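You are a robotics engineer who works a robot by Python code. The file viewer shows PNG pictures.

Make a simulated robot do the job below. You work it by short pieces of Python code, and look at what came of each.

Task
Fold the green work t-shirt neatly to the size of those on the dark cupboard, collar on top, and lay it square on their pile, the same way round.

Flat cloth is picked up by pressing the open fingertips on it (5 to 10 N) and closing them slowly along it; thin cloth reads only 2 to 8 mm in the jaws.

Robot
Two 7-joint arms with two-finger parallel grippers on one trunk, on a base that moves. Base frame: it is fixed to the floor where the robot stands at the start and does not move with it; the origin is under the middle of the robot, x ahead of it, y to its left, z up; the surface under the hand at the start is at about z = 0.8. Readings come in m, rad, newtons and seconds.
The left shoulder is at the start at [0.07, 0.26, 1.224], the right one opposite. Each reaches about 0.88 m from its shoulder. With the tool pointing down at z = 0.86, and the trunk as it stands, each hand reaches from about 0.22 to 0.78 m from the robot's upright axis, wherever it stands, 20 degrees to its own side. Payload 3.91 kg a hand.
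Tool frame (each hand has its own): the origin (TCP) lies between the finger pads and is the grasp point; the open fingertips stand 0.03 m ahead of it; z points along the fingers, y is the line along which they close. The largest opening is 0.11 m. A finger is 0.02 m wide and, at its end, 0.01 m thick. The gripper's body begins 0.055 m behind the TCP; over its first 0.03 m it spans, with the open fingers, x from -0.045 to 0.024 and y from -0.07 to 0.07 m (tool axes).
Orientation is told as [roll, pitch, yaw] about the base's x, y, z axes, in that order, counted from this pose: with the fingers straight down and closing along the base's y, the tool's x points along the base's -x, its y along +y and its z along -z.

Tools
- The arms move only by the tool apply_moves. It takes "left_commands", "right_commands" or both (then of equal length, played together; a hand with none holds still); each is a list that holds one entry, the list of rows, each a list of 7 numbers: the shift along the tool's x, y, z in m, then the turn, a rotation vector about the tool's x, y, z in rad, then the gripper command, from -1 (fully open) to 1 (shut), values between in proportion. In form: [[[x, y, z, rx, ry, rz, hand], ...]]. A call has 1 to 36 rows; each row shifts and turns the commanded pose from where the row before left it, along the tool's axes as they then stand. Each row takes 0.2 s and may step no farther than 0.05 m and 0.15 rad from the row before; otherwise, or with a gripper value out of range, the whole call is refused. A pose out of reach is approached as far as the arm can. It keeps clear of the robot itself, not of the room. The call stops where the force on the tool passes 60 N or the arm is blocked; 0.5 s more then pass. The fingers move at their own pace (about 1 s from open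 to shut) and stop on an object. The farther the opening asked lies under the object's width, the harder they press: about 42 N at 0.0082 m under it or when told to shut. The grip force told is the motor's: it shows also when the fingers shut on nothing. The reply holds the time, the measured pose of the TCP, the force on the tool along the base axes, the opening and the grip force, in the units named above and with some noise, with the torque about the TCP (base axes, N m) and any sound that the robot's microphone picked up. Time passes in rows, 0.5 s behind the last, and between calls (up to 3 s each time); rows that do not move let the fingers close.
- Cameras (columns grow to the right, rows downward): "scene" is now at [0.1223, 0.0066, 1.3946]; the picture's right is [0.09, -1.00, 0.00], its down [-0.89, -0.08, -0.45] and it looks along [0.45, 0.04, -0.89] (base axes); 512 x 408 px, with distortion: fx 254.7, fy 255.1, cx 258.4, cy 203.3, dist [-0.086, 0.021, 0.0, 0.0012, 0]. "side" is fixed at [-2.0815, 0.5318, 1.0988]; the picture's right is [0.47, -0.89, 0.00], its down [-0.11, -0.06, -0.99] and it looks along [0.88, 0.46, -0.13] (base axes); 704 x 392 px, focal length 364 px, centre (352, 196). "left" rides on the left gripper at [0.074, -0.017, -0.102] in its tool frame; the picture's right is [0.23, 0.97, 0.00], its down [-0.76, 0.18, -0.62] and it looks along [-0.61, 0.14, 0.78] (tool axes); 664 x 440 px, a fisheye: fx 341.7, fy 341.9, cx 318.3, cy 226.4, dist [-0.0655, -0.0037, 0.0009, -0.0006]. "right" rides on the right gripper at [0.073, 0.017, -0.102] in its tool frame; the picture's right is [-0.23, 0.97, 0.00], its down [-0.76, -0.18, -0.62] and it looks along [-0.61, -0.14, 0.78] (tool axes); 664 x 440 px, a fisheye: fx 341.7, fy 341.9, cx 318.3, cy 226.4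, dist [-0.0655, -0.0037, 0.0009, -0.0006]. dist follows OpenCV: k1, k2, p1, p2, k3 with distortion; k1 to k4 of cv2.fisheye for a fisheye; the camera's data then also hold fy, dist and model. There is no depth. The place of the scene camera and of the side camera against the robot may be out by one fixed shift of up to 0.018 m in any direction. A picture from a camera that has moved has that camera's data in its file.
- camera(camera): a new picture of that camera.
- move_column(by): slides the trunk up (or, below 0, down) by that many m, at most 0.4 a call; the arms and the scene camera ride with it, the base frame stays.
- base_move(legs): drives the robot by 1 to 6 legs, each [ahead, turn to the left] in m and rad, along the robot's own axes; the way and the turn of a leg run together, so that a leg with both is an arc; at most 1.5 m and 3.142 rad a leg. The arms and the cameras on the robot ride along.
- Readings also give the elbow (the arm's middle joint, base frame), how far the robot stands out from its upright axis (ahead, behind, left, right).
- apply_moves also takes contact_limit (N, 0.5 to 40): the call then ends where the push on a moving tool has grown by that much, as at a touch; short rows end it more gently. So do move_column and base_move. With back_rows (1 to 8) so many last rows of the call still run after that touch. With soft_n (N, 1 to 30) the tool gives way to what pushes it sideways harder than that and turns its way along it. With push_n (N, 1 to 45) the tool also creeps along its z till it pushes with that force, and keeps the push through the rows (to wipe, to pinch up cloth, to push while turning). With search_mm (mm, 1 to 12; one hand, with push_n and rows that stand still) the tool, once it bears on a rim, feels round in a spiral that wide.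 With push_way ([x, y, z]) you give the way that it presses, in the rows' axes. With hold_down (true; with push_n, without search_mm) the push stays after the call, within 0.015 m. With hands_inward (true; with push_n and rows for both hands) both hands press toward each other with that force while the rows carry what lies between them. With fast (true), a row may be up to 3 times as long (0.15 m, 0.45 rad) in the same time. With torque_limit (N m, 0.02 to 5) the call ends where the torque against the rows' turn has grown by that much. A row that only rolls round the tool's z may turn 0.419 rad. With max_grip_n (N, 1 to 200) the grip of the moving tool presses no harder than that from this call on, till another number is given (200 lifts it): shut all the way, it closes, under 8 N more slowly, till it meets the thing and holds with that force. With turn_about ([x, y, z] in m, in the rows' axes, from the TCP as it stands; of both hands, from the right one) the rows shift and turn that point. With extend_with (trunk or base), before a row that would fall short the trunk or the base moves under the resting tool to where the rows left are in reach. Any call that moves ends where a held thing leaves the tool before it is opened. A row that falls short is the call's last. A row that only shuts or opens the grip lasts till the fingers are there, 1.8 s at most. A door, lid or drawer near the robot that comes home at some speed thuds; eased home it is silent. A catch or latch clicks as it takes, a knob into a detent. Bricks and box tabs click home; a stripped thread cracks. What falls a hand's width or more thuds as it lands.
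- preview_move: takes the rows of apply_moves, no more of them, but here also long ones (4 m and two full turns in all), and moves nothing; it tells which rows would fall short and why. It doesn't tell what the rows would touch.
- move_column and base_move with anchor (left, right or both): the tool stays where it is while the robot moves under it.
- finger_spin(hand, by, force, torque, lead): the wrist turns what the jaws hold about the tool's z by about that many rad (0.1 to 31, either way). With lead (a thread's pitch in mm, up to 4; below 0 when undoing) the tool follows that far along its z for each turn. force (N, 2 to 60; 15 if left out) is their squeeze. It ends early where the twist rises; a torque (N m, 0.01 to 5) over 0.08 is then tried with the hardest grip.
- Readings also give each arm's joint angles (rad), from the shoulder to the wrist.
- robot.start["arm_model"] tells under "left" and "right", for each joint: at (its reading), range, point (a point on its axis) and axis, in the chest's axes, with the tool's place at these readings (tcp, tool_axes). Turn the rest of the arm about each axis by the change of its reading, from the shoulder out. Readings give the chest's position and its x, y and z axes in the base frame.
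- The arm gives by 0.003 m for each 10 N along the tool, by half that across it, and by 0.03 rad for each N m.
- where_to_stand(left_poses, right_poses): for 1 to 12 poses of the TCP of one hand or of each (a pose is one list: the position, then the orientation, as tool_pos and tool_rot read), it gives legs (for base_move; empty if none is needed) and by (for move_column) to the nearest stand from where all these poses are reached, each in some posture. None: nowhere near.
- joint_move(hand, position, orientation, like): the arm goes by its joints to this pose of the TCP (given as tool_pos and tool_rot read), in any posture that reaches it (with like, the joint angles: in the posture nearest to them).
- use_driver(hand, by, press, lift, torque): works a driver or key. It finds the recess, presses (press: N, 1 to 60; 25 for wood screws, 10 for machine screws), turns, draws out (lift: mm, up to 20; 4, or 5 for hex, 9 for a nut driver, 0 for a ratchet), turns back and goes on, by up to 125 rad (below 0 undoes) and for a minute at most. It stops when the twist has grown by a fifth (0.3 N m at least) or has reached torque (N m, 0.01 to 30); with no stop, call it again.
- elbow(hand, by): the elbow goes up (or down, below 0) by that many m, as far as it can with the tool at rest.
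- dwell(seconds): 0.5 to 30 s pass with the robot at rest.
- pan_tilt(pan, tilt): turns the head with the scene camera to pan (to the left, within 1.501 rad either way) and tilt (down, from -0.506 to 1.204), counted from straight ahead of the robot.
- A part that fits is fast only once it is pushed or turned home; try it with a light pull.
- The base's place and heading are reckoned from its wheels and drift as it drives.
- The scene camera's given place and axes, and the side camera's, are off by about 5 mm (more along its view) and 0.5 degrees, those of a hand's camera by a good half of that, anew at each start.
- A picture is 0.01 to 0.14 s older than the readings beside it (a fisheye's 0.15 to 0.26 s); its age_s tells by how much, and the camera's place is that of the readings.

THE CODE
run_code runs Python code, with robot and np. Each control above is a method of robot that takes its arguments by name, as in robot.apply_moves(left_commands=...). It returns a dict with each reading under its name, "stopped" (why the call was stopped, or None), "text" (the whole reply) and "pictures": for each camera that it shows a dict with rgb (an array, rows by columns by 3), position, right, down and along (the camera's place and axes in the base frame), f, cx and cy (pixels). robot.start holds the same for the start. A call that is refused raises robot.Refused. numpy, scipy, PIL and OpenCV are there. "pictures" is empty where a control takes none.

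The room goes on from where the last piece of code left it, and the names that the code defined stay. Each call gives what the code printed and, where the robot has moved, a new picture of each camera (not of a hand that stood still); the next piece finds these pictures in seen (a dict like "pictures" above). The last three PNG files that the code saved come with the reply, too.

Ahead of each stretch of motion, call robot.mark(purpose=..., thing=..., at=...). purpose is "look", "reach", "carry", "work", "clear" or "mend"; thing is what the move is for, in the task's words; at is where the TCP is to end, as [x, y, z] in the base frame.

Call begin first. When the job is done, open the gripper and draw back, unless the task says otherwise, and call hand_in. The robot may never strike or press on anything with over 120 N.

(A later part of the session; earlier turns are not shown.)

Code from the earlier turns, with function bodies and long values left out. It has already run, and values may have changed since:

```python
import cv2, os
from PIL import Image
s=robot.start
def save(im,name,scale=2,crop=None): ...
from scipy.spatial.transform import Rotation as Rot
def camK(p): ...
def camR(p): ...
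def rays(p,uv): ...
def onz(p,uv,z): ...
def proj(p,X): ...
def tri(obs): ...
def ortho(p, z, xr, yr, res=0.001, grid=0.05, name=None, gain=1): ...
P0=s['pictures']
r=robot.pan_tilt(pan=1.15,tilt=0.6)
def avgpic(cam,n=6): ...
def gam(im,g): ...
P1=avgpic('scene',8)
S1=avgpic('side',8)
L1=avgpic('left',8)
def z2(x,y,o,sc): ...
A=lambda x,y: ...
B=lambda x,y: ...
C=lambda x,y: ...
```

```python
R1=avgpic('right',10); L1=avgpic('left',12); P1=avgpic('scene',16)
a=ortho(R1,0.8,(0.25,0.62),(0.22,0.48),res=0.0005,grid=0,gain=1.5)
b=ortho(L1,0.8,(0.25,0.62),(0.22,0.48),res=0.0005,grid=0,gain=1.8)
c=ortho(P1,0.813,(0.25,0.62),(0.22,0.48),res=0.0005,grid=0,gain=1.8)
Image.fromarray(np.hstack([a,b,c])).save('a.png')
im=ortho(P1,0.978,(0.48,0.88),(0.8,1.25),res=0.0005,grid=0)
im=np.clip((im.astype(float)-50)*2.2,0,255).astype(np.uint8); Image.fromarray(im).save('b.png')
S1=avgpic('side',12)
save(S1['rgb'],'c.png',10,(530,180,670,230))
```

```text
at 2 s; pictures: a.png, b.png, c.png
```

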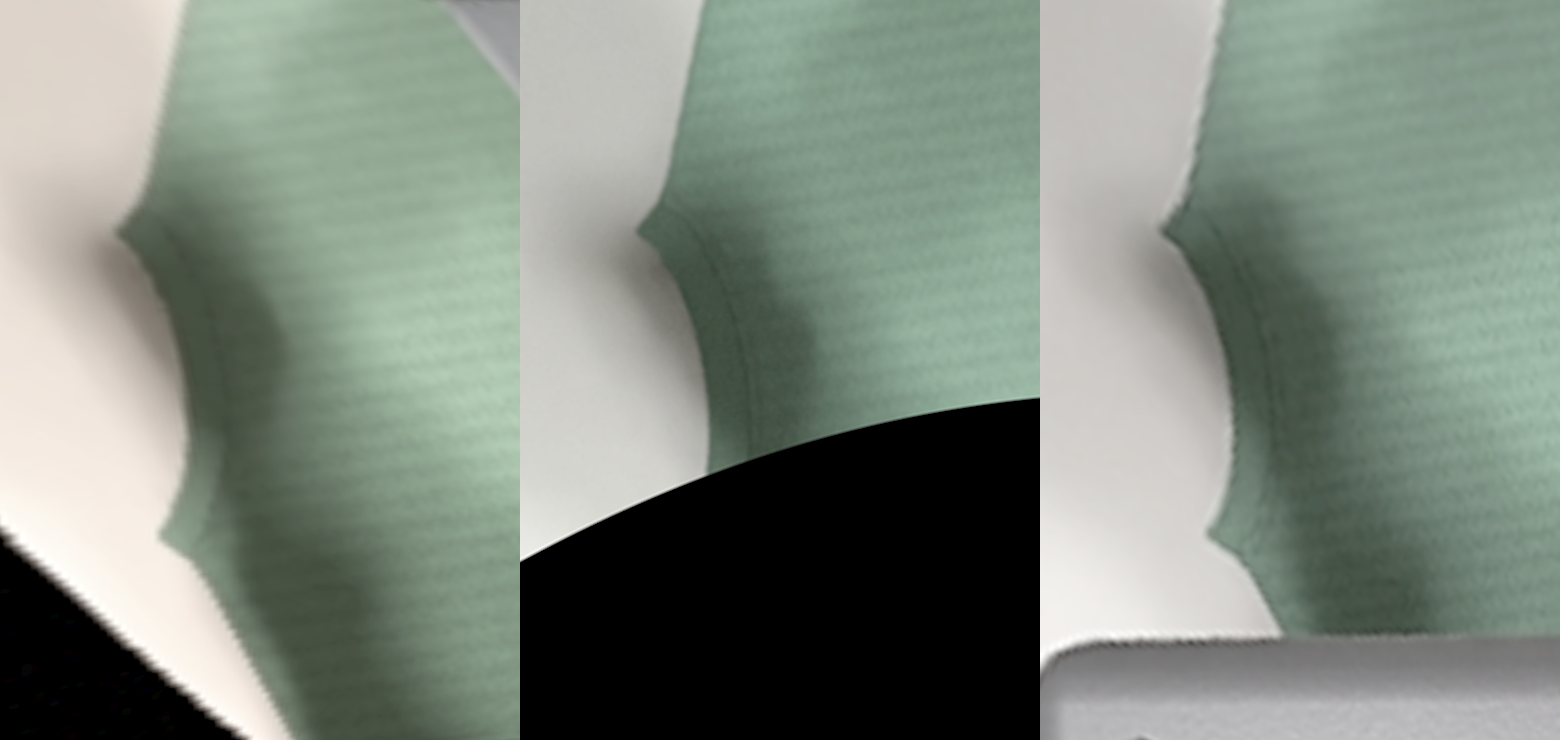

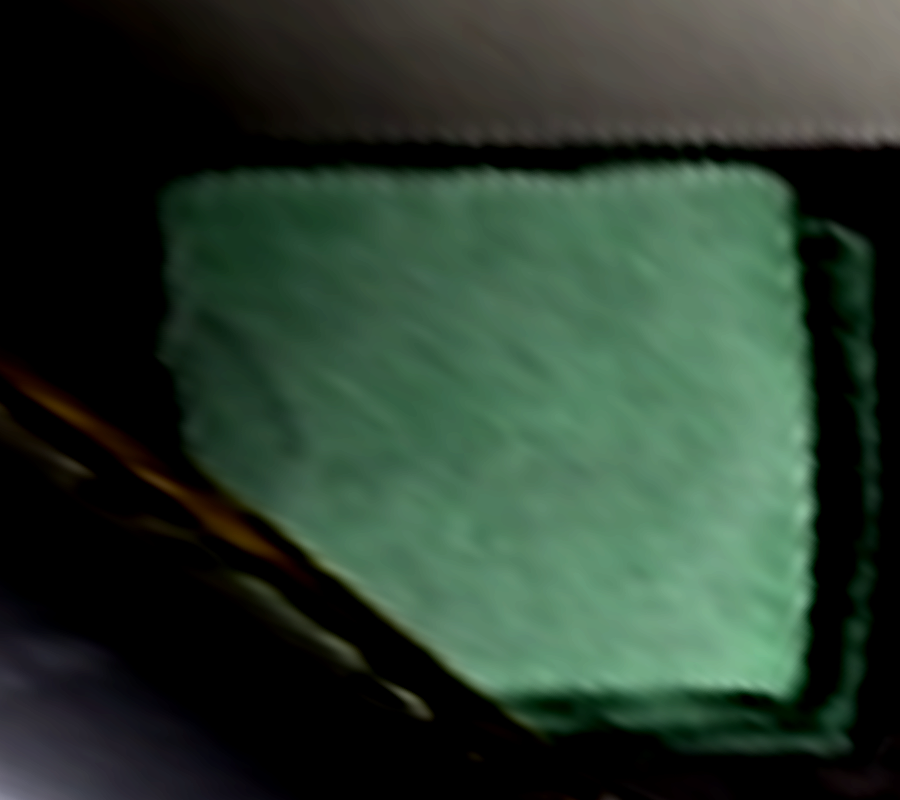

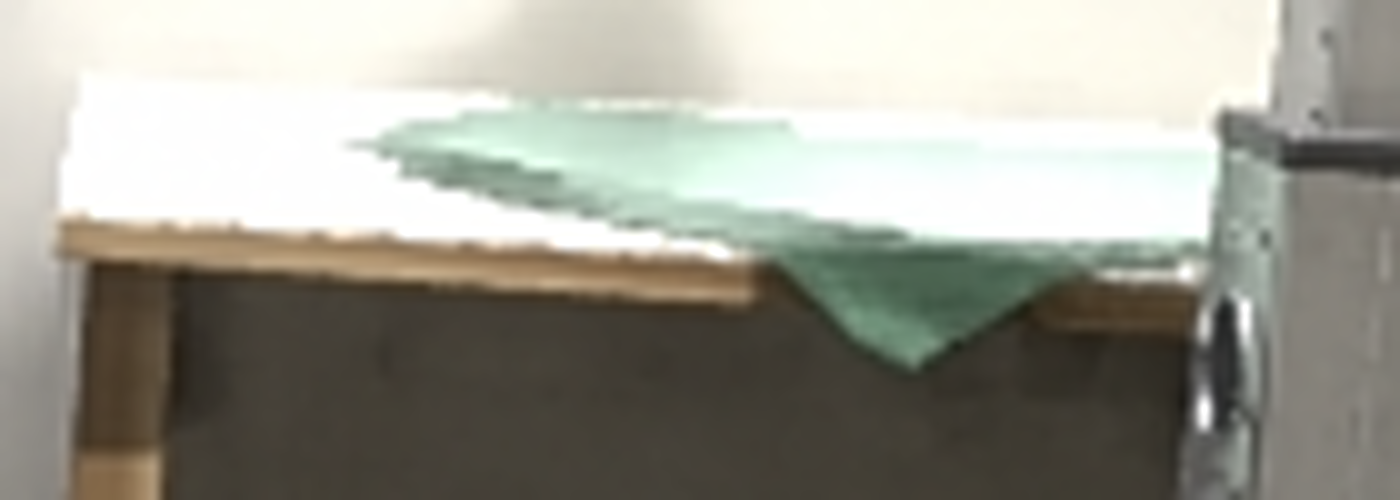

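```python
robot.mark(purpose='look',thing='the wall beside the table',at=[0.3063,-0.0815,1.0735])
r=robot.pan_tilt(pan=-0.9,tilt=0.95)
P2=avgpic('scene',6)
save(gam(P2['rgb'],1.4),'a.png',2.5)
print({k:v for k,v in P2.items() if k!='rgb'})
pv=robot.preview_move(right_commands=[[[0,-0.18,0.22,0,0,0,-1]]])
print(pv)
```

```text
{'position': array([ 0.1033, -0.0666,  1.4071]), 'right': array([-0.783 , -0.622 ,  0.0002]), 'down': array([-0.5055,  0.6362, -0.5829]), 'along': array([ 0.3624, -0.4566, -0.8125]), 'f': 254.7, 'cx': 258.4, 'cy': 203.3, 'fy': 255.1, 'dist': array([-0.086 ,  0.021 ,  0.    ,  0.0012,  0.    ]), 'model': 'radial', 'age_s': 0.053}
{'stopped': None, 'text': 'right hand would fall short: row 1 (row 1: joint 4 at its end (1 is at the shoulder); short by 0.241 m and 0.0 rad; another posture of the arm reaches the last pose; with extend_with the robot looks for a place from which the rows are in reach)', 'right hand would fall short': 'row 1 (row 1: joint 4 at its end (1 is at the shoulder); short by 0.241 m and 0.0 rad; another posture of the arm reaches the last pose; with extend_with the robot looks for a place from which the rows are in reach)', 'pictures': {}}
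at 4 s; pictures: scene, side, a.png
```

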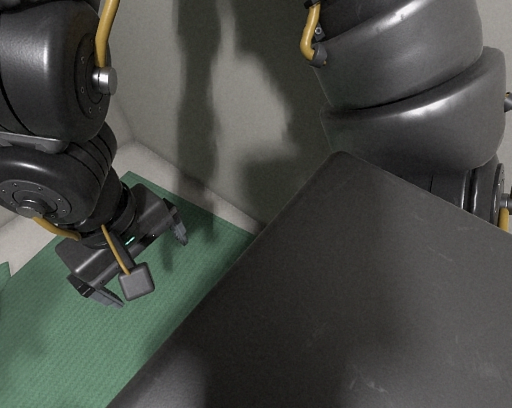

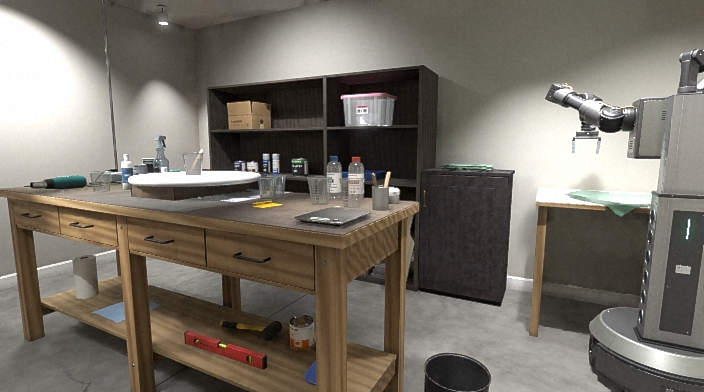

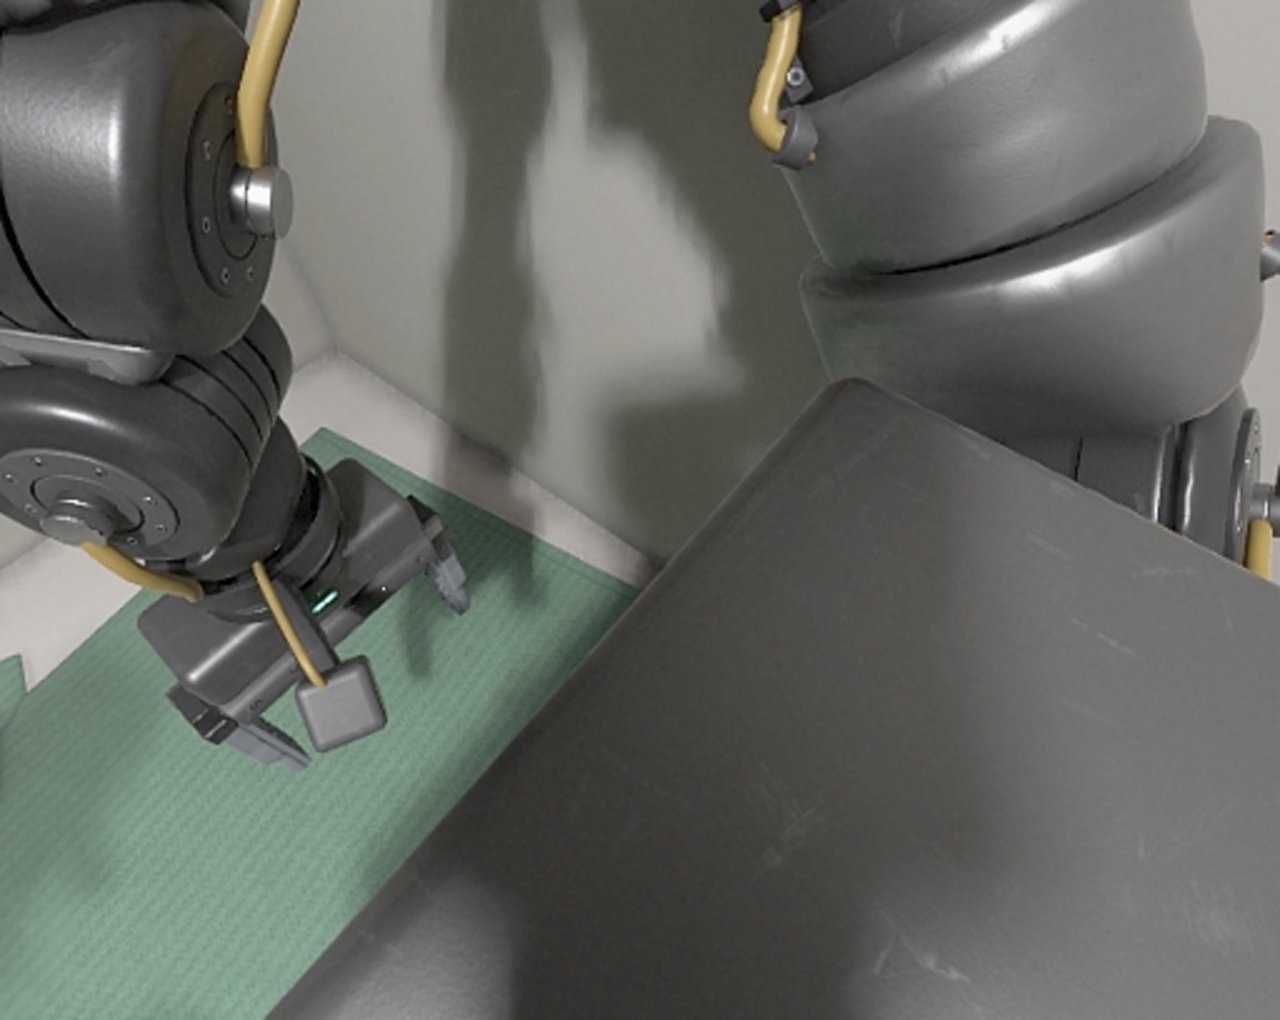

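```python
print('bench corner',tri([(P1,(163/2.5,279/2.5))],) if False else '')
for n,uv in dict(bench_leg_far_right=(398,392),tableleg=(533.5,336),cup_fr=(500.5,306),cup_fl=(420,290),base_left=(590,352),bin=(457,392)).items():
    print(n,onz(S1,[uv],0.0))
for z in (0.85,0.9,0.95):
    print(z,'bench top corners',onz(S1,[(419,203),(345,236),(0,188)],z), onz(P1,[(163/2.5,279/2.5),(0,540/2.5)],z))
for z in (0.25,0.3,0.35): print('bin',z,onz(S1,[(425,370),(491,375),(455,354)],z))
ortho(P1,0.0,(-1.2,1.0),(0.3,2.5),res=0.0025,grid=0.2,name='a.png',gain=1.6)
save(gam(S1['rgb'],1.2),'b.png',3,(300,30,704,392))
ortho(P2,0.813,(0.2,1.0),(-0.6,0.2),name='c.png',gain=1.4)
AM=s['arm_model']
def fk(h,q,full=False):
    m=AM[h]; R=np.eye(3); t=np.zeros(3); pts=[];axs=[]
    for i in range(7):
        a=np.array(m['axis'][i]);a=a/np.linalg.norm(a);p=np.array(m['point'][i])
        pts.append(R@p+t);axs.append(R@a)
        Ri=Rot.from_rotvec(a*(q[i]-m['at'][i])).as_matrix()
        t=t+R@(p-Ri@p); R=R@Ri
    T=R@np.array(m['tcp'])+t; RT=R@np.array(m['tool_axes']).T
    return (T,RT,np.array(pts),np.array(axs)) if full else (T,RT)
for h in('left','right'):
    T,RT,pts,axs=fk(h,np.zeros(7),True); print(h,T);print(RT);print(np.c_[pts,axs])
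```

```text
bench corner 
bench_leg_far_right [[-0.6301  1.0576  0.    ]]
tableleg [[0.2142 0.5251 0.    ]]
cup_fr [[0.568  0.7422 0.    ]]
cup_fl [[0.5888 1.3322 0.    ]]
base_left [[0.1668 0.2478 0.    ]]
bin [[-0.5052  0.8197  0.    ]]
0.85 bench top corners [[-0.4651  1.0314  0.85  ]
 [-1.1855  1.0251  0.85  ]
 [-1.0805  3.5933  0.85  ]] [[-0.6328  3.1098  0.85  ]
 [-0.5629  1.2358  0.85  ]]
0.9 bench top corners [[-0.79    0.931   0.9   ]
 [-1.3656  0.926   0.9   ]
 [-1.2816  2.978   0.9   ]] [[-0.5713  2.8548  0.9   ]
 [-0.5073  1.1394  0.9   ]]
0.95 bench top corners [[-1.1148  0.8306  0.95  ]
 [-1.5456  0.8268  0.95  ]
 [-1.4828  2.3628  0.95  ]] [[-0.5098  2.5998  0.95  ]
 [-0.4517  1.043   0.95  ]]
bin 0.25 [[-0.7906  0.891   0.25  ]
 [-0.7052  0.661   0.25  ]
 [-0.6243  0.8123  0.25  ]]
bin 0.3 [[-0.8667  0.8698  0.3   ]
 [-0.7863  0.6533  0.3   ]
 [-0.7101  0.7957  0.3   ]]
bin 0.35 [[-0.9427  0.8487  0.35  ]
 [-0.8674  0.6457  0.35  ]
 [-0.796   0.7792  0.35  ]]
left [ 0.07    0.2601 -0.8779]
[[-1.      0.0003  0.0002]
 [ 0.0003  1.      0.0001]
 [-0.0002  0.0001 -1.    ]]
[[ 0.0698  0.1877  0.0001  0.     -1.     -0.0001]
 [ 0.0698  0.26    0.0001  1.     -0.      0.0001]
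 [ 0.0699  0.26   -0.1134 -0.0001 -0.      1.    ]
 [ 0.1009  0.26   -0.3783 -0.0001 -1.     -0.    ]
 [ 0.07    0.26   -0.6103  1.     -0.0001  0.0001]
 [ 0.07    0.26   -0.6879 -0.0001 -1.     -0.0002]
 [ 0.07    0.26   -0.7429 -0.0002 -0.0001  1.    ]]
right [ 0.0699 -0.2602 -0.8778]
[[-1.     -0.0001  0.    ]
 [-0.0001  1.      0.0003]
 [-0.      0.0003 -1.    ]]
[[ 0.0698 -0.1879  0.0001  0.     -1.     -0.0001]
 [ 0.0698 -0.2603  0.0001 -1.      0.     -0.0001]
 [ 0.0698 -0.2603 -0.1134  0.0001  0.0002 -1.    ]
 [ 0.1009 -0.2602 -0.3783 -0.     -1.     -0.0002]
 [ 0.07   -0.2602 -0.6103 -1.     -0.     -0.0001]
 [ 0.07   -0.2602 -0.6878  0.     -1.     -0.0003]
 [ 0.07   -0.2602 -0.7428  0.      0.0003 -1.    ]]
at 4 s; pictures: a.png, b.png, c.png
```

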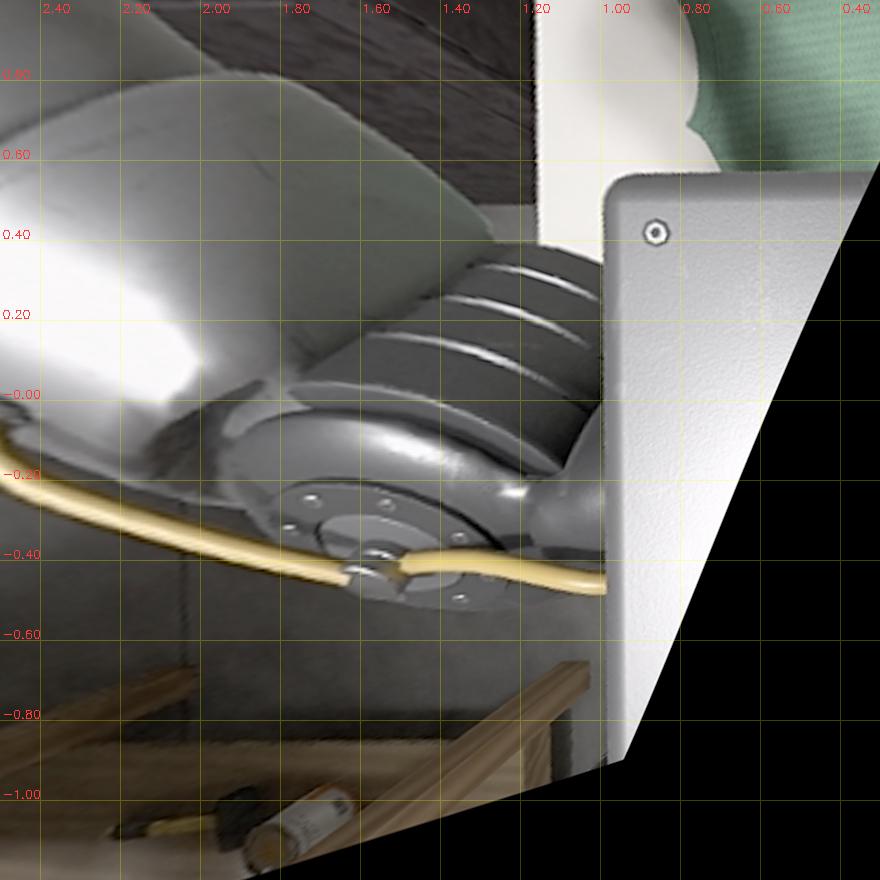

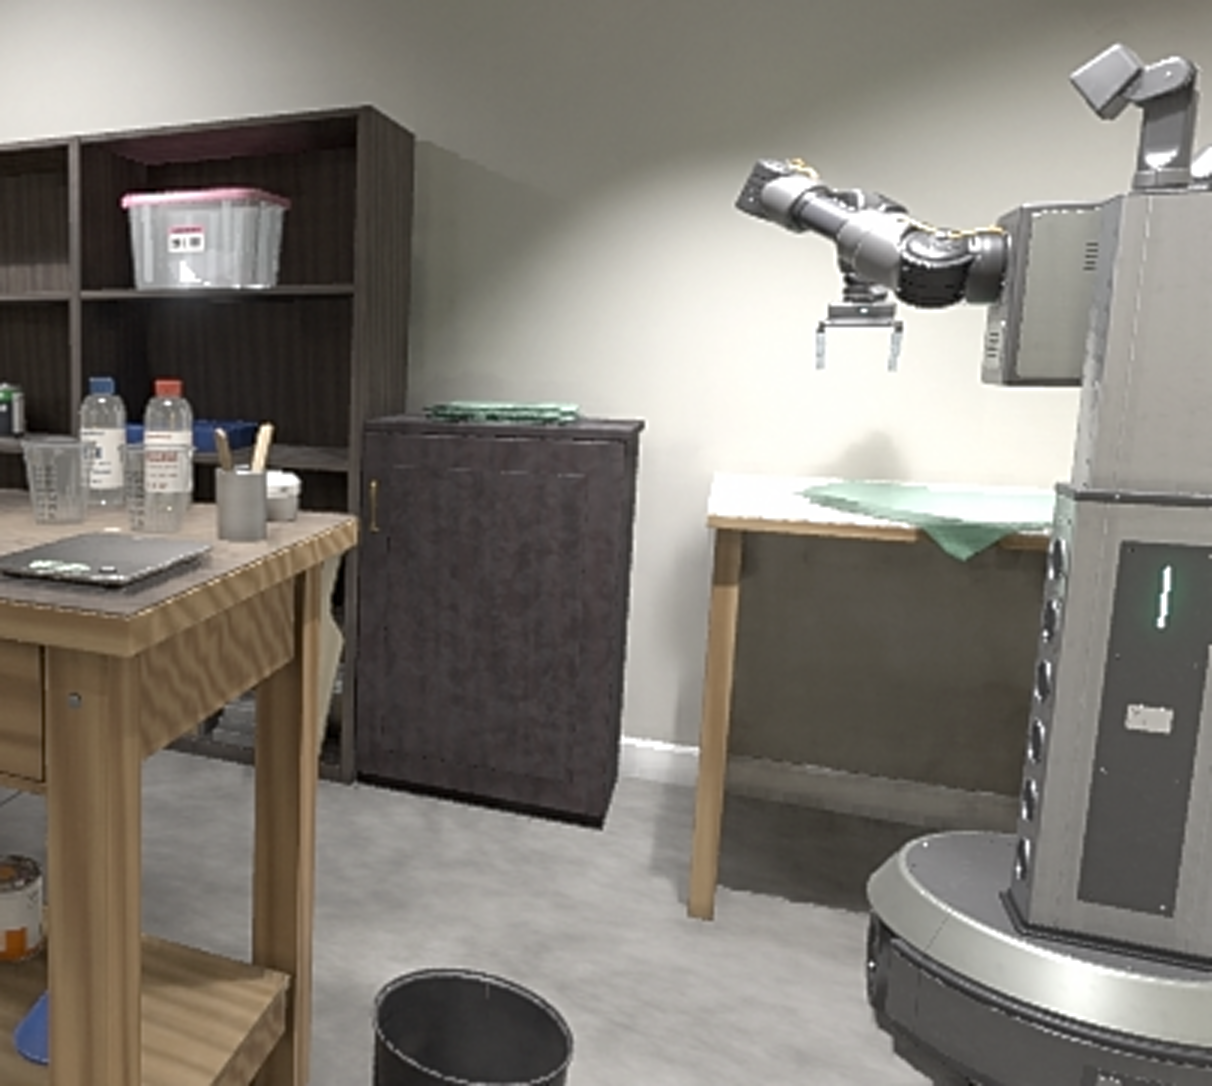

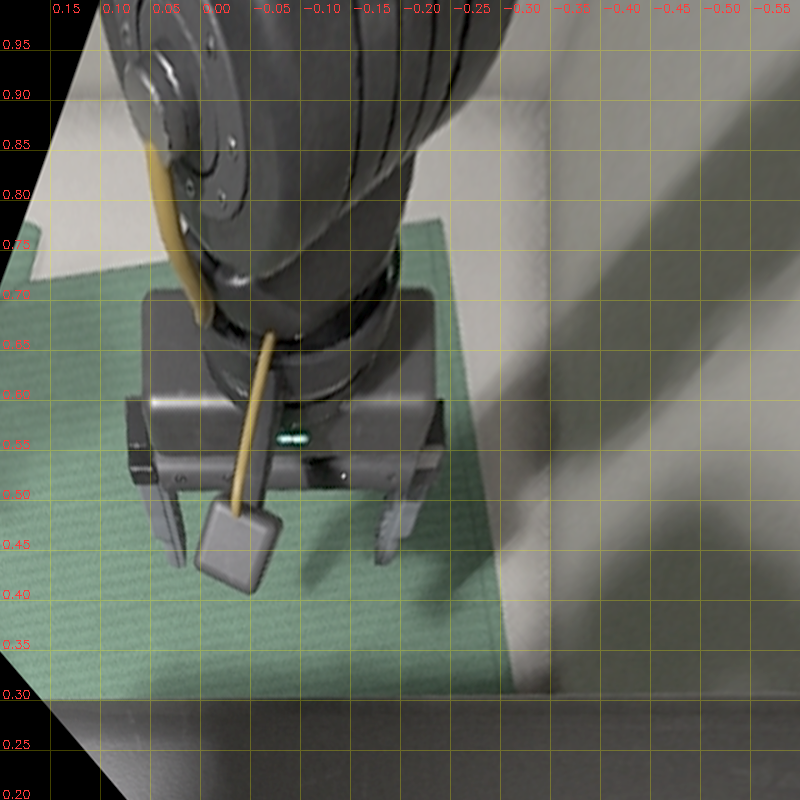

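```python
import time
from scipy.optimize import least_squares
RD=np.diag([-1.,1,-1])
def Rz(a): return Rot.from_euler('z',a).as_matrix()
def rpy2R(rpy): return Rot.from_euler('xyz',rpy).as_matrix()@RD
def R2rpy(R): return Rot.from_matrix(R@RD.T).as_euler('xyz')
def ori(yaw,pitch=0,roll=0):
    # degrees; pitch>0: fingers lean toward the yawed +x; roll>0: fingers lean toward the yawed +y
    return Rz(np.radians(yaw))@Rot.from_euler('y',-np.radians(pitch)).as_matrix()@Rot.from_euler('x',np.radians(roll)).as_matrix()@RD
LIM=np.array(AM['left']['range'])
_AX={h:np.array(AM[h]['axis'])/np.linalg.norm(AM[h]['axis'],axis=1)[:,None] for h in AM}
_PT={h:np.array(AM[h]['point']) for h in AM}
def rod(a,t):
    K=np.array([[0,-a[2],a[1]],[a[2],0,-a[0]],[-a[1],a[0],0]]); return np.eye(3)+np.sin(t)*K+(1-np.cos(t))*K@K
def fkw(h,q,B):
    # B=(x,y,heading,chest z)
    m=AM[h]; R=Rz_(B[2]); t=np.array([B[0],B[1],B[3]]); pts=np.zeros((7,3));axs=np.zeros((7,3))
    for i in range(7):
        a=_AX[h][i];p=_PT[h][i]; pts[i]=R@p+t; axs[i]=R@a
        Ri=rod(a,q[i]-m['at'][i]); t=t+R@(p-Ri@p); R=R@Ri
    return R@np.array(m['tcp'])+t,R@np.array(m['tool_axes']).T,pts,axs
def Rz_(a): c,s_=np.cos(a),np.sin(a); return np.array([[c,-s_,0],[s_,c,0],[0,0,1]])
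def rv(R):
    return cv2.Rodrigues(R)[0].ravel()
def ik(h,p,R,B,q0,it=60,marg=0.03):
    q=np.array(q0,float)
    for k in range(it):
        T,RT,pts,axs=fkw(h,q,B); e=np.r_[p-T,0.3*rv(R@RT.T)]
        if np.linalg.norm(e)<2e-4: break
        J=np.r_[np.cross(axs,T-pts).T,0.3*axs.T]; w=np.ones(7)
        for _ in range(3):
            Jw=J*w; dq=w*(Jw.T@np.linalg.solve(Jw@Jw.T+1e-4*np.eye(6),e))
            bad=((q<=LIM[:,0]+marg+1e-6)&(dq<0))|((q>=LIM[:,1]-marg-1e-6)&(dq>0))
            if not bad.any(): break
            w[bad]=0
        dq*=min(1,0.3/max(1e-9,abs(dq).max())); q=np.clip(q+dq,LIM[:,0]+marg,LIM[:,1]-marg)
    T,RT,pts,axs=fkw(h,q,B)
    return q,np.linalg.norm(np.r_[p-T,0.3*rv(R@RT.T)]),pts
def family(h,p,R,B,n=40,seed=0):
    rg=np.random.default_rng(seed); out=[]
    for i in range(n):
        q,e,pts=ik(h,np.array(p,float),R,B,rg.uniform(LIM[:,0],LIM[:,1]))
        if e<1e-3: out.append((q,pts))
    return sorted(out,key=lambda o:o[1][3][2])
for B_,p,R in [((-0.1,0.2,0,1.22),(0.295,-0.275,0.83),ori(8)),((-0.03,0.2,0,1.15),(0.5,-0.25,0.84),ori(8,-35)),((0.1,0.2,0,1.15),(0.76,-0.225,0.83),ori(8,0))]:
    print(B_,p)
    f=family('right',p,R,B_,80)
    for q,pts in f[::max(1,len(f)//12)]: print('  ',np.round(q,2),'elbow',np.round(pts[3],2),'j5',np.round(pts[4],2))
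```

```text
(-0.1, 0.2, 0, 1.22) (0.295, -0.275, 0.83)
   [ 0.92  1.21 -1.16  1.88 -1.44 -0.27  2.03] elbow [ 0.1  -0.4   1.13] j5 [ 0.31 -0.29  1.09]
   [ 1.38 -0.1   1.79  1.88  1.4  -0.26  2.8 ] elbow [ 0.34 -0.05  1.14] j5 [ 0.31 -0.28  1.09]
   [ 1.41 -0.1   1.84  1.89  1.35 -0.24  2.79] elbow [ 0.34 -0.05  1.15] j5 [ 0.31 -0.28  1.1 ]
   [ 1.3   1.23 -1.69  1.9  -1.24 -0.2   2.07] elbow [ 0.12 -0.41  1.18] j5 [ 0.3  -0.29  1.1 ]
   [ 1.53  1.21 -2.    1.91 -1.13 -0.17  2.1 ] elbow [ 0.13 -0.4   1.2 ] j5 [ 0.3  -0.29  1.1 ]
   [ 1.74  1.15 -2.32  1.92 -0.99 -0.13  2.13] elbow [ 0.14 -0.4   1.23] j5 [ 0.3  -0.28  1.1 ]
   [ 1.86  1.09 -2.53  1.93 -0.86 -0.1   2.17] elbow [ 0.16 -0.39  1.25] j5 [ 0.3  -0.28  1.1 ]
   [ 1.82  0.17  2.46  1.95  0.62 -0.06  2.6 ] elbow [ 0.33 -0.15  1.29] j5 [ 0.3  -0.28  1.1 ]
   [-1.12  2.25  0.2   1.95 -0.54 -0.05  2.26] elbow [ 0.2  -0.35  1.3 ] j5 [ 0.3  -0.28  1.1 ]
   [-1.12  2.25  0.2   1.95 -0.54 -0.05  2.26] elbow [ 0.2  -0.35  1.3 ] j5 [ 0.3  -0.28  1.1 ]
   [-1.12  2.25  0.2   1.95 -0.54 -0.05  2.26] elbow [ 0.2  -0.35  1.3 ] j5 [ 0.3  -0.28  1.1 ]
   [-1.12  2.25  0.2   1.95 -0.54 -0.05  2.26] elbow [ 0.2  -0.35  1.3 ] j5 [ 0.3  -0.28  1.1 ]
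   [-1.1   2.47 -0.08  1.96 -0.21 -0.02  2.36] elbow [ 0.25 -0.3   1.33] j5 [ 0.3  -0.28  1.1 ]
   [-1.11  2.54 -0.16  1.96 -0.1  -0.02  2.39] elbow [ 0.26 -0.28  1.33] j5 [ 0.3  -0.28  1.1 ]
(-0.03, 0.2, 0, 1.15) (0.5, -0.25, 0.84)
   [ 1.61  0.24  2.49  0.69  1.4   1.25 -2.43] elbow [ 0.4  -0.17  1.14] j5 [ 0.58 -0.29  1.05]
   [ 1.61  0.23  2.48  0.7   1.39  1.24 -2.45] elbow [ 0.4  -0.17  1.14] j5 [ 0.58 -0.29  1.05]
   [ 1.61  0.23  2.48  0.7   1.39  1.24 -2.45] elbow [ 0.4  -0.17  1.14] j5 [ 0.58 -0.29  1.05]
   [ 1.61  0.23  2.48  0.71  1.39  1.24 -2.45] elbow [ 0.4  -0.16  1.14] j5 [ 0.58 -0.29  1.05]
   [ 1.65  0.19  2.46  0.81  1.26  1.21 -2.59] elbow [ 0.41 -0.15  1.15] j5 [ 0.58 -0.28  1.05]
   [ 1.66  0.18  2.46  0.84  1.2   1.21 -2.65] elbow [ 0.41 -0.15  1.16] j5 [ 0.58 -0.27  1.05]
   [ 1.73  0.15  2.54  1.    0.87  1.22 -2.94] elbow [ 0.41 -0.13  1.18] j5 [ 0.57 -0.26  1.06]
(0.1, 0.2, 0, 1.15) (0.76, -0.225, 0.83)
   [ 0.87  0.21  0.17  1.06  0.01 -1.95 -0.42] elbow [ 0.47 -0.14  0.94] j5 [ 0.69 -0.21  0.99]
   [ 0.87  0.21  0.16  1.06  0.04 -1.94 -0.44] elbow [ 0.47 -0.15  0.94] j5 [ 0.69 -0.2   0.99]
   [ 0.87  0.21  0.15  1.06  0.05 -1.94 -0.45] elbow [ 0.47 -0.15  0.94] j5 [ 0.69 -0.2   0.99]
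   [ 0.87  0.2   0.21  1.05 -0.09 -1.95 -0.34] elbow [ 0.47 -0.14  0.94] j5 [ 0.69 -0.21  0.99]
   [ 0.95  0.19  0.48  0.91 -0.83 -1.97  0.22] elbow [ 0.49 -0.14  0.96] j5 [ 0.69 -0.25  0.99]
   [ 1.48  0.23 -2.05  0.06 -1.44  0.49  1.32] elbow [ 0.54 -0.12  1.1 ] j5 [ 0.77 -0.19  1.09]
   [ 1.43  0.16  0.8   0.06  1.44 -0.79 -1.82] elbow [ 0.54 -0.14  1.12] j5 [ 0.77 -0.17  1.07]
   [ 1.51  0.4  -1.77  0.41 -1.43  0.18  1.46] elbow [ 0.53 -0.18  1.12] j5 [ 0.76 -0.21  1.1 ]
   [ 1.53  0.42 -1.83  0.47 -1.4   0.23  1.51] elbow [ 0.53 -0.19  1.13] j5 [ 0.76 -0.21  1.1 ]
   [ 1.56  0.43 -1.95  0.56 -1.34  0.32  1.6 ] elbow [ 0.53 -0.19  1.13] j5 [ 0.76 -0.2   1.09]
   [ 1.59  0.44 -2.07  0.64 -1.27  0.4   1.68] elbow [ 0.52 -0.2   1.14] j5 [ 0.75 -0.2   1.09]
   [ 1.63  0.1   2.2   0.73  1.16  0.5  -2.63] elbow [ 0.54 -0.12  1.15] j5 [ 0.73 -0.25  1.09]
   [ 1.68  0.44 -2.37  0.81 -1.04  0.57  1.92] elbow [ 0.52 -0.2   1.17] j5 [ 0.74 -0.19  1.09]
   [ 1.72  0.43 -2.48  0.87 -0.93  0.62  2.01] elbow [ 0.52 -0.2   1.18] j5 [ 0.74 -0.19  1.08]
   [ 1.72  0.11  2.47  0.9   0.86  0.65 -2.9 ] elbow [ 0.54 -0.12  1.18] j5 [ 0.72 -0.24  1.08]
at 4 s; pictures: none, as the robot has not moved
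```

```python
qR0=np.array(s['right_joint angles']); qL0=np.array(s['left_joint angles'])
def nullsweep(h,p,R,B,q0):
    q,e,pts=ik(h,np.array(p,float),R,B,q0,it=150)
    if e>1e-3: return None
    out=[(q,pts)]
    for sg in(1,-1):
        qq=q.copy(); prev=None
        for k in range(60):
            T,RT,pts,axs=fkw(h,qq,B); J=np.r_[np.cross(axs,T-pts).T,0.3*axs.T]; n=np.linalg.svd(J)[2][-1]
            if prev is None: n=n*sg*np.sign(n[2])
            elif n@prev<0: n=-n
            prev=n; qn=qq+0.1*n
            if (qn<LIM[:,0]+.03).any() or (qn>LIM[:,1]-.03).any(): break
            qq,e,pts=ik(h,np.array(p,float),R,B,qn)
            if e>1e-3: break
            out.append((qq,pts))
    return sorted(out,key=lambda o:o[0][2])
def rep(h,p,R,B):
    f=nullsweep(h,p,R,B,qR0 if h=='right' else qL0)
    if f is None: return 'no'
    return ' | '.join('j3 %.2f j4 %.2f j7 %.1f el %s'%(q[2],q[3],q[6],np.round(pts[3],2)) for q,pts in (f[0],f[-1]))
for B_ in [(-0.15,0.23,0,1.22),(-0.15,0.30,0,1.22),(-0.15,0.30,0,1.38),(-0.05,0.30,0,1.22),(-0.05,0.30,0,1.15),(0.08,0.23,0,1.15)]:
    print(B_)
    for nm,h,p,R in [('R near pick','right',(0.25,-0.13,0.83),ori(0,10)),('R near apex','right',(0.355,-0.13,0.93),ori(0,-10)),('R near end','right',(0.47,-0.13,0.84),ori(0,-35)),
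                     ('R far pick','right',(0.72,-0.13,0.83),ori(0,10)),('R far end','right',(0.5,-0.13,0.84),ori(0,45)),
                     ('L near pick','left',(0.155,0.37,0.83),ori(0,0)),('L near end','left',(0.56,0.37,0.84),ori(0,-35)),('L far pick','left',(0.84,0.37,0.83),ori(0,15)),('L far end','left',(0.39,0.37,0.84),ori(0,45))]:
        print('  ',nm,rep(h,p,R,B_))
```

```text
(-0.15, 0.23, 0, 1.22)
   R near pick no
   R near apex no
   R near end no
   R far pick no
   R far end no
   L near pick no
   L near end no
   L far pick no
   L far end j3 -1.63 j4 1.91 j7 2.9 el [0.25 0.61 1.07] | j3 -0.39 j4 1.93 j7 -1.0 el [0.01 0.38 0.87]
(-0.15, 0.3, 0, 1.22)
   R near pick no
   R near apex no
   R near end no
   R far pick no
   R far end no
   L near pick no
   L near end no
   L far pick no
   L far end no
(-0.15, 0.3, 0, 1.38)
   R near pick no
   R near apex no
   R near end no
   R far pick no
   R far end no
   L near pick no
   L near end no
   L far pick no
   L far end j3 -2.40 j4 1.40 j7 3.0 el [0.27 0.53 1.23] | j3 -0.21 j4 1.41 j7 -0.4 el [-0.04  0.42  1.03]
(-0.05, 0.3, 0, 1.22)
   R near pick no
   R near apex no
   R near end no
   R far pick no
   R far end no
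   L near pick no
   L near end no
   L far pick no
   L far end j3 -2.53 j4 2.10 j7 1.3 el [0.38 0.57 1.09] | j3 -0.63 j4 2.10 j7 2.0 el [0.14 0.57 0.86]
(-0.05, 0.3, 0, 1.15)
   R near pick no
   R near apex no
   R near end no
   R far pick no
   R far end no
   L near pick no
   L near end no
   L far pick no
   L far end no
(0.08, 0.23, 0, 1.15)
   R near pick no
   R near apex no
   R near end no
   R far pick no
   R far end no
   L near pick no
   L near end j3 -2.51 j4 1.39 j7 2.9 el [0.52 0.48 1.22] | j3 -2.14 j4 1.24 j7 2.6 el [0.53 0.5  1.17]
   L far pick j3 -2.54 j4 0.32 j7 2.5 el [0.52 0.41 1.11] | j3 -2.54 j4 0.32 j7 2.5 el [0.52 0.41 1.11]
   L far end no
at 4 s; pictures: none, as the robot has not moved
```

```python
def ik6(h,p,R,B,q0,j3,it=40):
    q=np.array(q0,float); q[2]=j3; idx=[0,1,3,4,5,6]
    for k in range(it):
        T,RT,pts,axs=fkw(h,q,B); e=np.r_[p-T,0.3*rv(R@RT.T)]
        if np.linalg.norm(e)<3e-4: return q,pts
        J=np.r_[np.cross(axs,T-pts).T,0.3*axs.T][:,idx]
        dq=J.T@np.linalg.solve(J@J.T+2e-5*np.eye(6),e); dq*=min(1,0.35/abs(dq).max()); q[idx]+=dq
        q[3]=max(q[3],0.15)
    return None
def wrap(a): return (a+np.pi)%(2*np.pi)-np.pi
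def fam(h,p,R,B,j3s=np.arange(-2.53,0.6,0.12)):
    out=[]; q=np.array([1.9,0.8,-2.5,1.6,-0.9,0.2,2.5*(1 if h=='left' else 1)])
    T,RT,_,_=fkw(h,q,B); 
    for j3 in j3s:
        best=None
        for d in(0,np.pi):
            qq=q.copy();qq[6]+=d
            r_=ik6(h,np.array(p,float),R,B,qq,j3)
            if r_ is not None: best=r_;break
        if best is None: continue
        q=best[0]; q[6]=wrap(q[6])
        if ((q[:6]>LIM[:6,0]+.02)&(q[:6]<LIM[:6,1]-.02)).all(): out.append((q.copy(),best[1]))
    return out
def rep(h,p,R,B):
    f=fam(h,p,R,B)
    if not f: return 'no'
    k=0
    while k+1<len(f) and f[k+1][0][2]-f[k][0][2]<0.13: k+=1
    return ' | '.join('j3 %.2f j4 %.2f j7 %.1f el %s'%(q[2],q[3],q[6],np.round(pts[3],2)) for q,pts in ((f[0],f[k]) if k==len(f)-1 else (f[0],f[k],f[k+1],f[-1])))
t0=time.time()
for B_ in [(-0.15,0.23,0,1.22),(-0.15,0.30,0,1.22),(-0.15,0.30,0,1.38),(-0.05,0.30,0,1.22),(-0.05,0.30,0,1.15),(0.08,0.23,0,1.15)]:
    print(B_)
    for nm,h,p,R in [('R near pick','right',(0.25,-0.13,0.83),ori(0,10)),('R near apex','right',(0.355,-0.13,0.93),ori(0,-10)),('R near end','right',(0.47,-0.13,0.84),ori(0,-35)),
                     ('R far pick','right',(0.72,-0.13,0.83),ori(0,10)),('R far end','right',(0.5,-0.13,0.84),ori(0,45)),
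                     ('L near pick','left',(0.155,0.37,0.83),ori(0,0)),('L near end','left',(0.56,0.37,0.84),ori(0,-35)),('L far pick','left',(0.84,0.37,0.83),ori(0,15)),('L far end','left',(0.39,0.37,0.84),ori(0,45))]:
        print('  ',nm,rep(h,p,R,B_))
print(time.time()-t0)
```

```text
(-0.15, 0.23, 0, 1.22)
   R near pick j3 -2.53 j4 2.19 j7 2.7 el [ 0.18 -0.31  1.25] | j3 -1.33 j4 2.17 j7 2.6 el [ 0.11 -0.34  1.11]
   R near apex j3 -2.53 j4 1.70 j7 2.6 el [ 0.23 -0.22  1.33] | j3 -1.93 j4 1.62 j7 2.4 el [ 0.22 -0.27  1.25]
   R near end no
   R far pick no
   R far end j3 -2.53 j4 1.63 j7 2.3 el [ 0.23 -0.25  1.22] | j3 0.59 j4 1.63 j7 -0.7 el [0.11 0.04 0.9 ]
   L near pick j3 -2.53 j4 2.34 j7 -2.6 el [0.29 0.46 1.27] | j3 -1.93 j4 2.35 j7 -2.6 el [0.28 0.56 1.14]
   L near end no
   L far pick no
   L far end j3 -2.53 j4 1.95 j7 -2.8 el [0.3  0.48 1.24] | j3 -0.97 j4 1.92 j7 2.3 el [0.16 0.62 0.96]
(-0.15, 0.3, 0, 1.22)
   R near pick j3 -2.53 j4 2.10 j7 2.4 el [ 0.11 -0.29  1.25] | j3 -0.97 j4 2.06 j7 2.3 el [ 0.04 -0.3   1.11]
   R near apex j3 -2.53 j4 1.60 j7 2.4 el [ 0.2  -0.19  1.32] | j3 -2.05 j4 1.53 j7 2.2 el [ 0.19 -0.22  1.26]
   R near end no
   R far pick no
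   R far end j3 -2.53 j4 1.55 j7 2.2 el [ 0.19 -0.22  1.22] | j3 0.59 j4 1.51 j7 0.1 el [ 0.11 -0.01  0.89]
   L near pick j3 -2.53 j4 2.23 j7 -2.5 el [0.27 0.43 1.29] | j3 -1.93 j4 2.22 j7 -2.6 el [0.29 0.55 1.15]
   L near end no
   L far pick no
   L far end j3 -2.53 j4 1.84 j7 -2.6 el [0.29 0.46 1.24] | j3 -1.81 j4 1.78 j7 -3.0 el [0.28 0.59 1.11]
(-0.15, 0.3, 0, 1.38)
   R near pick j3 -2.53 j4 1.71 j7 2.3 el [ 0.16 -0.24  1.3 ] | j3 0.11 j4 1.57 j7 1.4 el [-0.04 -0.16  1.06]
   R near apex j3 -2.53 j4 1.35 j7 2.4 el [ 0.24 -0.17  1.37] | j3 -1.57 j4 1.18 j7 2.0 el [ 0.19 -0.2   1.27]
   R near end no
   R far pick no
   R far end j3 -2.53 j4 1.05 j7 2.3 el [ 0.21 -0.16  1.24] | j3 0.59 j4 1.03 j7 -0.3 el [ 0.09 -0.    1.05]
   L near pick j3 -2.53 j4 1.81 j7 -2.8 el [0.27 0.49 1.26] | j3 -1.69 j4 1.72 j7 3.1 el [0.2  0.6  1.12] | j3 -0.25 j4 1.78 j7 1.2 el [-0.1   0.5   1.01] | j3 -0.13 j4 1.75 j7 1.3 el [-0.09  0.47  1.01]
   L near end no
   L far pick no
   L far end j3 -2.53 j4 1.40 j7 -3.1 el [0.27 0.5  1.24] | j3 -0.25 j4 1.41 j7 -0.4 el [-0.04  0.43  1.03]
(-0.05, 0.3, 0, 1.22)
   R near pick j3 -2.53 j4 2.35 j7 2.4 el [ 0.13 -0.32  1.22] | j3 -0.49 j4 2.35 j7 2.4 el [ 0.07 -0.32  1.11]
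   R near apex j3 -2.53 j4 2.00 j7 2.5 el [ 0.24 -0.25  1.32] | j3 -2.05 j4 1.97 j7 2.5 el [ 0.23 -0.28  1.26]
   R near end no
   R far pick no
   R far end j3 -2.53 j4 1.89 j7 2.0 el [ 0.23 -0.28  1.21] | j3 0.59 j4 1.81 j7 0.8 el [ 0.13 -0.06  0.87]
   L near pick j3 -2.29 j4 2.44 j7 -2.1 el [0.36 0.4  1.21] | j3 -2.17 j4 2.44 j7 -2.0 el [0.37 0.43 1.16]
   L near end no
   L far pick no
   L far end no
(-0.05, 0.3, 0, 1.15)
   R near pick no
   R near apex j3 -2.53 j4 2.04 j7 2.5 el [ 0.22 -0.25  1.29] | j3 -2.17 j4 2.02 j7 2.5 el [ 0.22 -0.27  1.24]
   R near end no
   R far pick no
   R far end j3 -2.53 j4 2.01 j7 2.1 el [ 0.2  -0.29  1.18] | j3 0.11 j4 1.95 j7 1.6 el [ 0.13 -0.21  0.89]
   L near pick no
   L near end no
   L far pick no
   L far end no
(0.08, 0.23, 0, 1.15)
   R near pick no
   R near apex no
   R near end j3 -2.53 j4 1.78 j7 2.6 el [ 0.47 -0.23  1.23] | j3 -2.17 j4 1.74 j7 2.5 el [ 0.45 -0.26  1.18]
   R far pick j3 -2.53 j4 1.37 j7 2.5 el [ 0.48 -0.19  1.22] | j3 -1.45 j4 1.19 j7 2.1 el [ 0.47 -0.24  1.1 ]
   R far end j3 -2.53 j4 2.46 j7 1.8 el [ 0.3  -0.38  1.15] | j3 -0.49 j4 2.49 j7 2.3 el [ 0.23 -0.36  0.98]
   L near pick no
   L near end j3 -2.53 j4 1.40 j7 2.9 el [0.52 0.48 1.22] | j3 -2.17 j4 1.25 j7 2.6 el [0.53 0.5  1.17]
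   L far pick j3 -0.49 j4 0.18 j7 1.1 el [0.52 0.45 1.09] | j3 -0.25 j4 0.48 j7 0.9 el [0.51 0.46 1.03]
   L far end no
8.960617303848267
at 4 s; pictures: none, as the robot has not moved
```

```python
def drive_sim(st,legs):
    x,y,h=st; out=[]
    for d,a in legs:
        for k in range(20):
            h+=a/40; x+=d/20*np.cos(h); y+=d/20*np.sin(h); h+=a/40; out.append((x,y,h))
    return np.array(out)
tgt=np.array([-0.05,0.27,np.radians(-15)])
def res(v):
    legs=[[v[0],v[1]],[v[2],v[3]],[v[4],v[5]]]; e=drive_sim((-0.0037,0.0009,0.005),legs)[-1]-tgt
    return np.r_[100*e,3*(v[0]+0.2),1*(v[1]-0.45),v[2]-0.1,0.3*v[3]]
v=least_squares(res,[-0.2,0.4,0.1,1,0.27,-1.6]).x; legs=np.round(v.reshape(3,2),3).tolist(); print(legs)
tr=drive_sim((-0.0037,0.0009,0.005),legs); print(tr[::5])
for nm,pt,rad in [('Rsh',(0.07,-0.26),0.07),('Rel',(0.3,-0.235),0.08),('base',(0,0),0.28)]:
    print(nm,min(y+pt[0]*np.sin(h)+pt[1]*np.cos(h)-rad for x,y,h in tr))
print('leg',min(np.hypot(x-0.15,y-0.505) for x,y,h in tr))
ST={}
def upd(r):
    for k,v_ in r.items():
        if k not in('pictures','text'): ST[k]=v_
    return r
def show(r,extra=()):
    upd(r)
    if r.get('stopped'): print('STOPPED:',r['stopped'])
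    for ln in r['text'].split('\n'):
        if not ln.startswith(('chest axes','trunk travel','left_torque','right_torque','head pan')): print(ln)
    return r
upd(s)
assert min(np.hypot(x-0.15,y-0.505) for x,y,h in tr)>0.295
robot.mark(purpose='reach',thing='the green t-shirt (shoulders)',at=[0.641,0.356,0.83])
r=show(robot.base_move(legs=legs))
r=upd(robot.pan_tilt(pan=0.15,tilt=1.05))
```

```text
[[-0.229, 0.587], [0.347, 1.134], [0.06, -1.988]]
[[-0.0151  0.0007  0.0343]
 [-0.072  -0.0055  0.1811]
 [-0.1274 -0.0199  0.3278]
 [-0.18   -0.0422  0.4746]
 [-0.2053 -0.0554  0.6487]
 [-0.1445  0.0061  0.9322]
 [-0.1033  0.0821  1.2157]
 [-0.085   0.1666  1.4992]
 [-0.0882  0.2388  1.6266]
 [-0.0853  0.2533  1.1296]
 [-0.0759  0.2648  0.6326]
 [-0.0621  0.2704  0.1356]]
Rsh -0.326767862198641
Rel -0.30388366335101624
base -0.3454855441236322
leg 0.30902320808413125
STOPPED: stopped in leg 1: the robot was blocked (the scanner: something stands in the base's way); the commanded pose is now the measured one
time_s: 10.3
left_tool_pos: [0.0273, 0.4732, 1.0864]
left_tool_rot: [0.0, 0.002, 0.569]
left_wrist_force: [0.2, -0.5, 0.2]
left_gripper_width: 0.1099
left_finger_force: 0.0
left_joint angles: [2.213, 0.73, -2.115, 1.953, -1.314, 0.4, 2.717]
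left_elbow: [-0.205, 0.528, 1.39]
right_tool_pos: [0.0929, 0.0363, 1.0735]
right_tool_rot: [-0.002, -0.002, 0.569]
right_wrist_force: [0.6, -0.1, 0.3]
right_gripper_width: 0.1099
right_finger_force: 0.2
right_joint angles: [2.539, 0.002, -2.185, 2.454, -0.504, 0.274, -2.428]
right_elbow: [0.169, -0.097, 1.526]
robot x, y, heading: [-0.209, -0.0593, 0.571]
stands out: [0.54, 0.28, 0.57, 0.33]
chest position: [-0.2093, -0.0594, 1.2237]
stops so far: 1
stopped in leg 1: the robot was blocked (the scanner: something stands in the base's way); the commanded pose is now the measured one
at 12 s; pictures: scene, right, left, side
```

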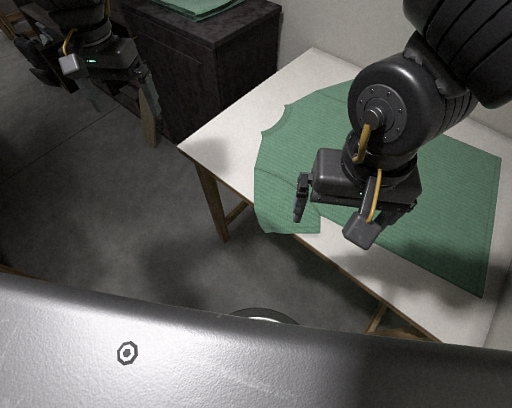

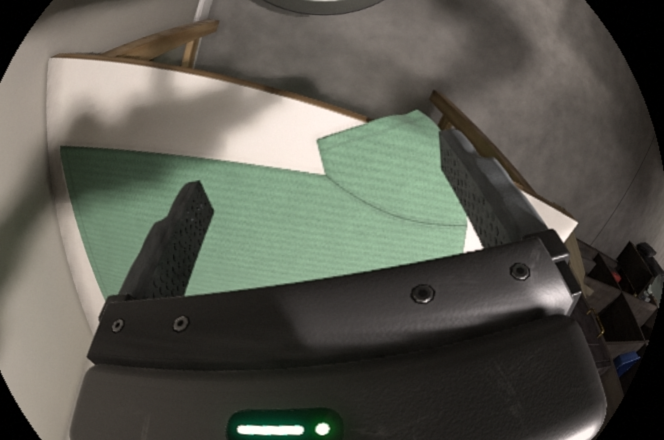

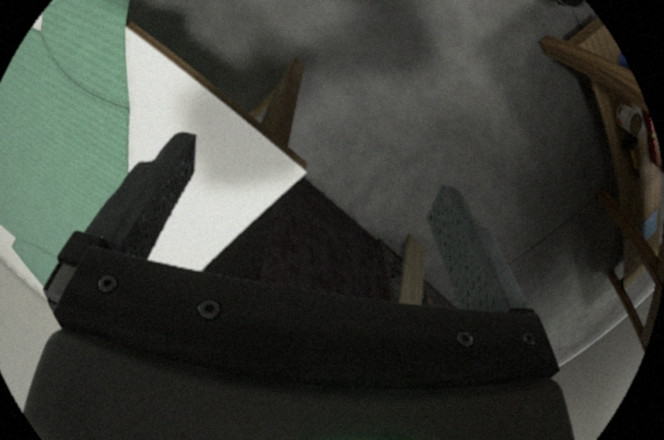

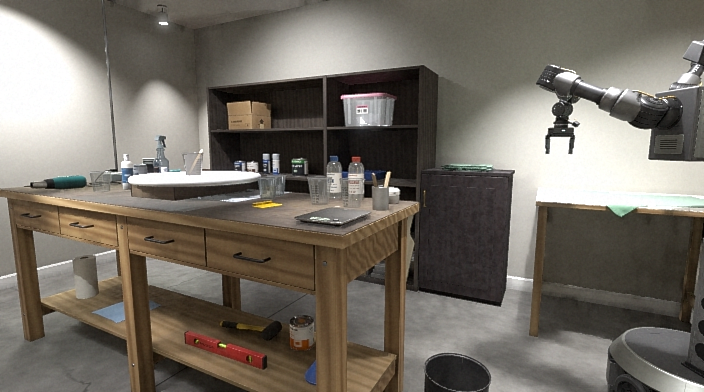

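```python
P3=avgpic('scene',6); R3=avgpic('right',6); L3=avgpic('left',6)
ortho(P3,0.813,(0.0,0.95),(-0.45,0.75),name='a.png',gain=1.2)
ortho(R3,0.8,(0.0,0.95),(-0.45,0.75),name='b.png',gain=1.2)
a=ortho(P3,0.013,(-0.2,0.6),(-0.5,0.9),res=0.0015,grid=0.1,gain=1.8); b=ortho(R3,0.0,(-0.2,0.6),(-0.5,0.9),res=0.0015,grid=0.1,gain=1.3)
Image.fromarray(np.vstack([a,b])).save('c.png')
print(onz(L3,[(306,173)],0.8),onz(R3,[(577,222),(49,58)],0.8),onz(P3,[(178,147)],0.813))
```

```text
[[0.1389 0.5672 0.8   ]] [[ 0.1349  0.5594  0.8   ]
 [ 0.1442 -0.3508  0.8   ]] [[0.1325 0.557  0.813 ]]
at 12 s; pictures: a.png, b.png, c.png
```

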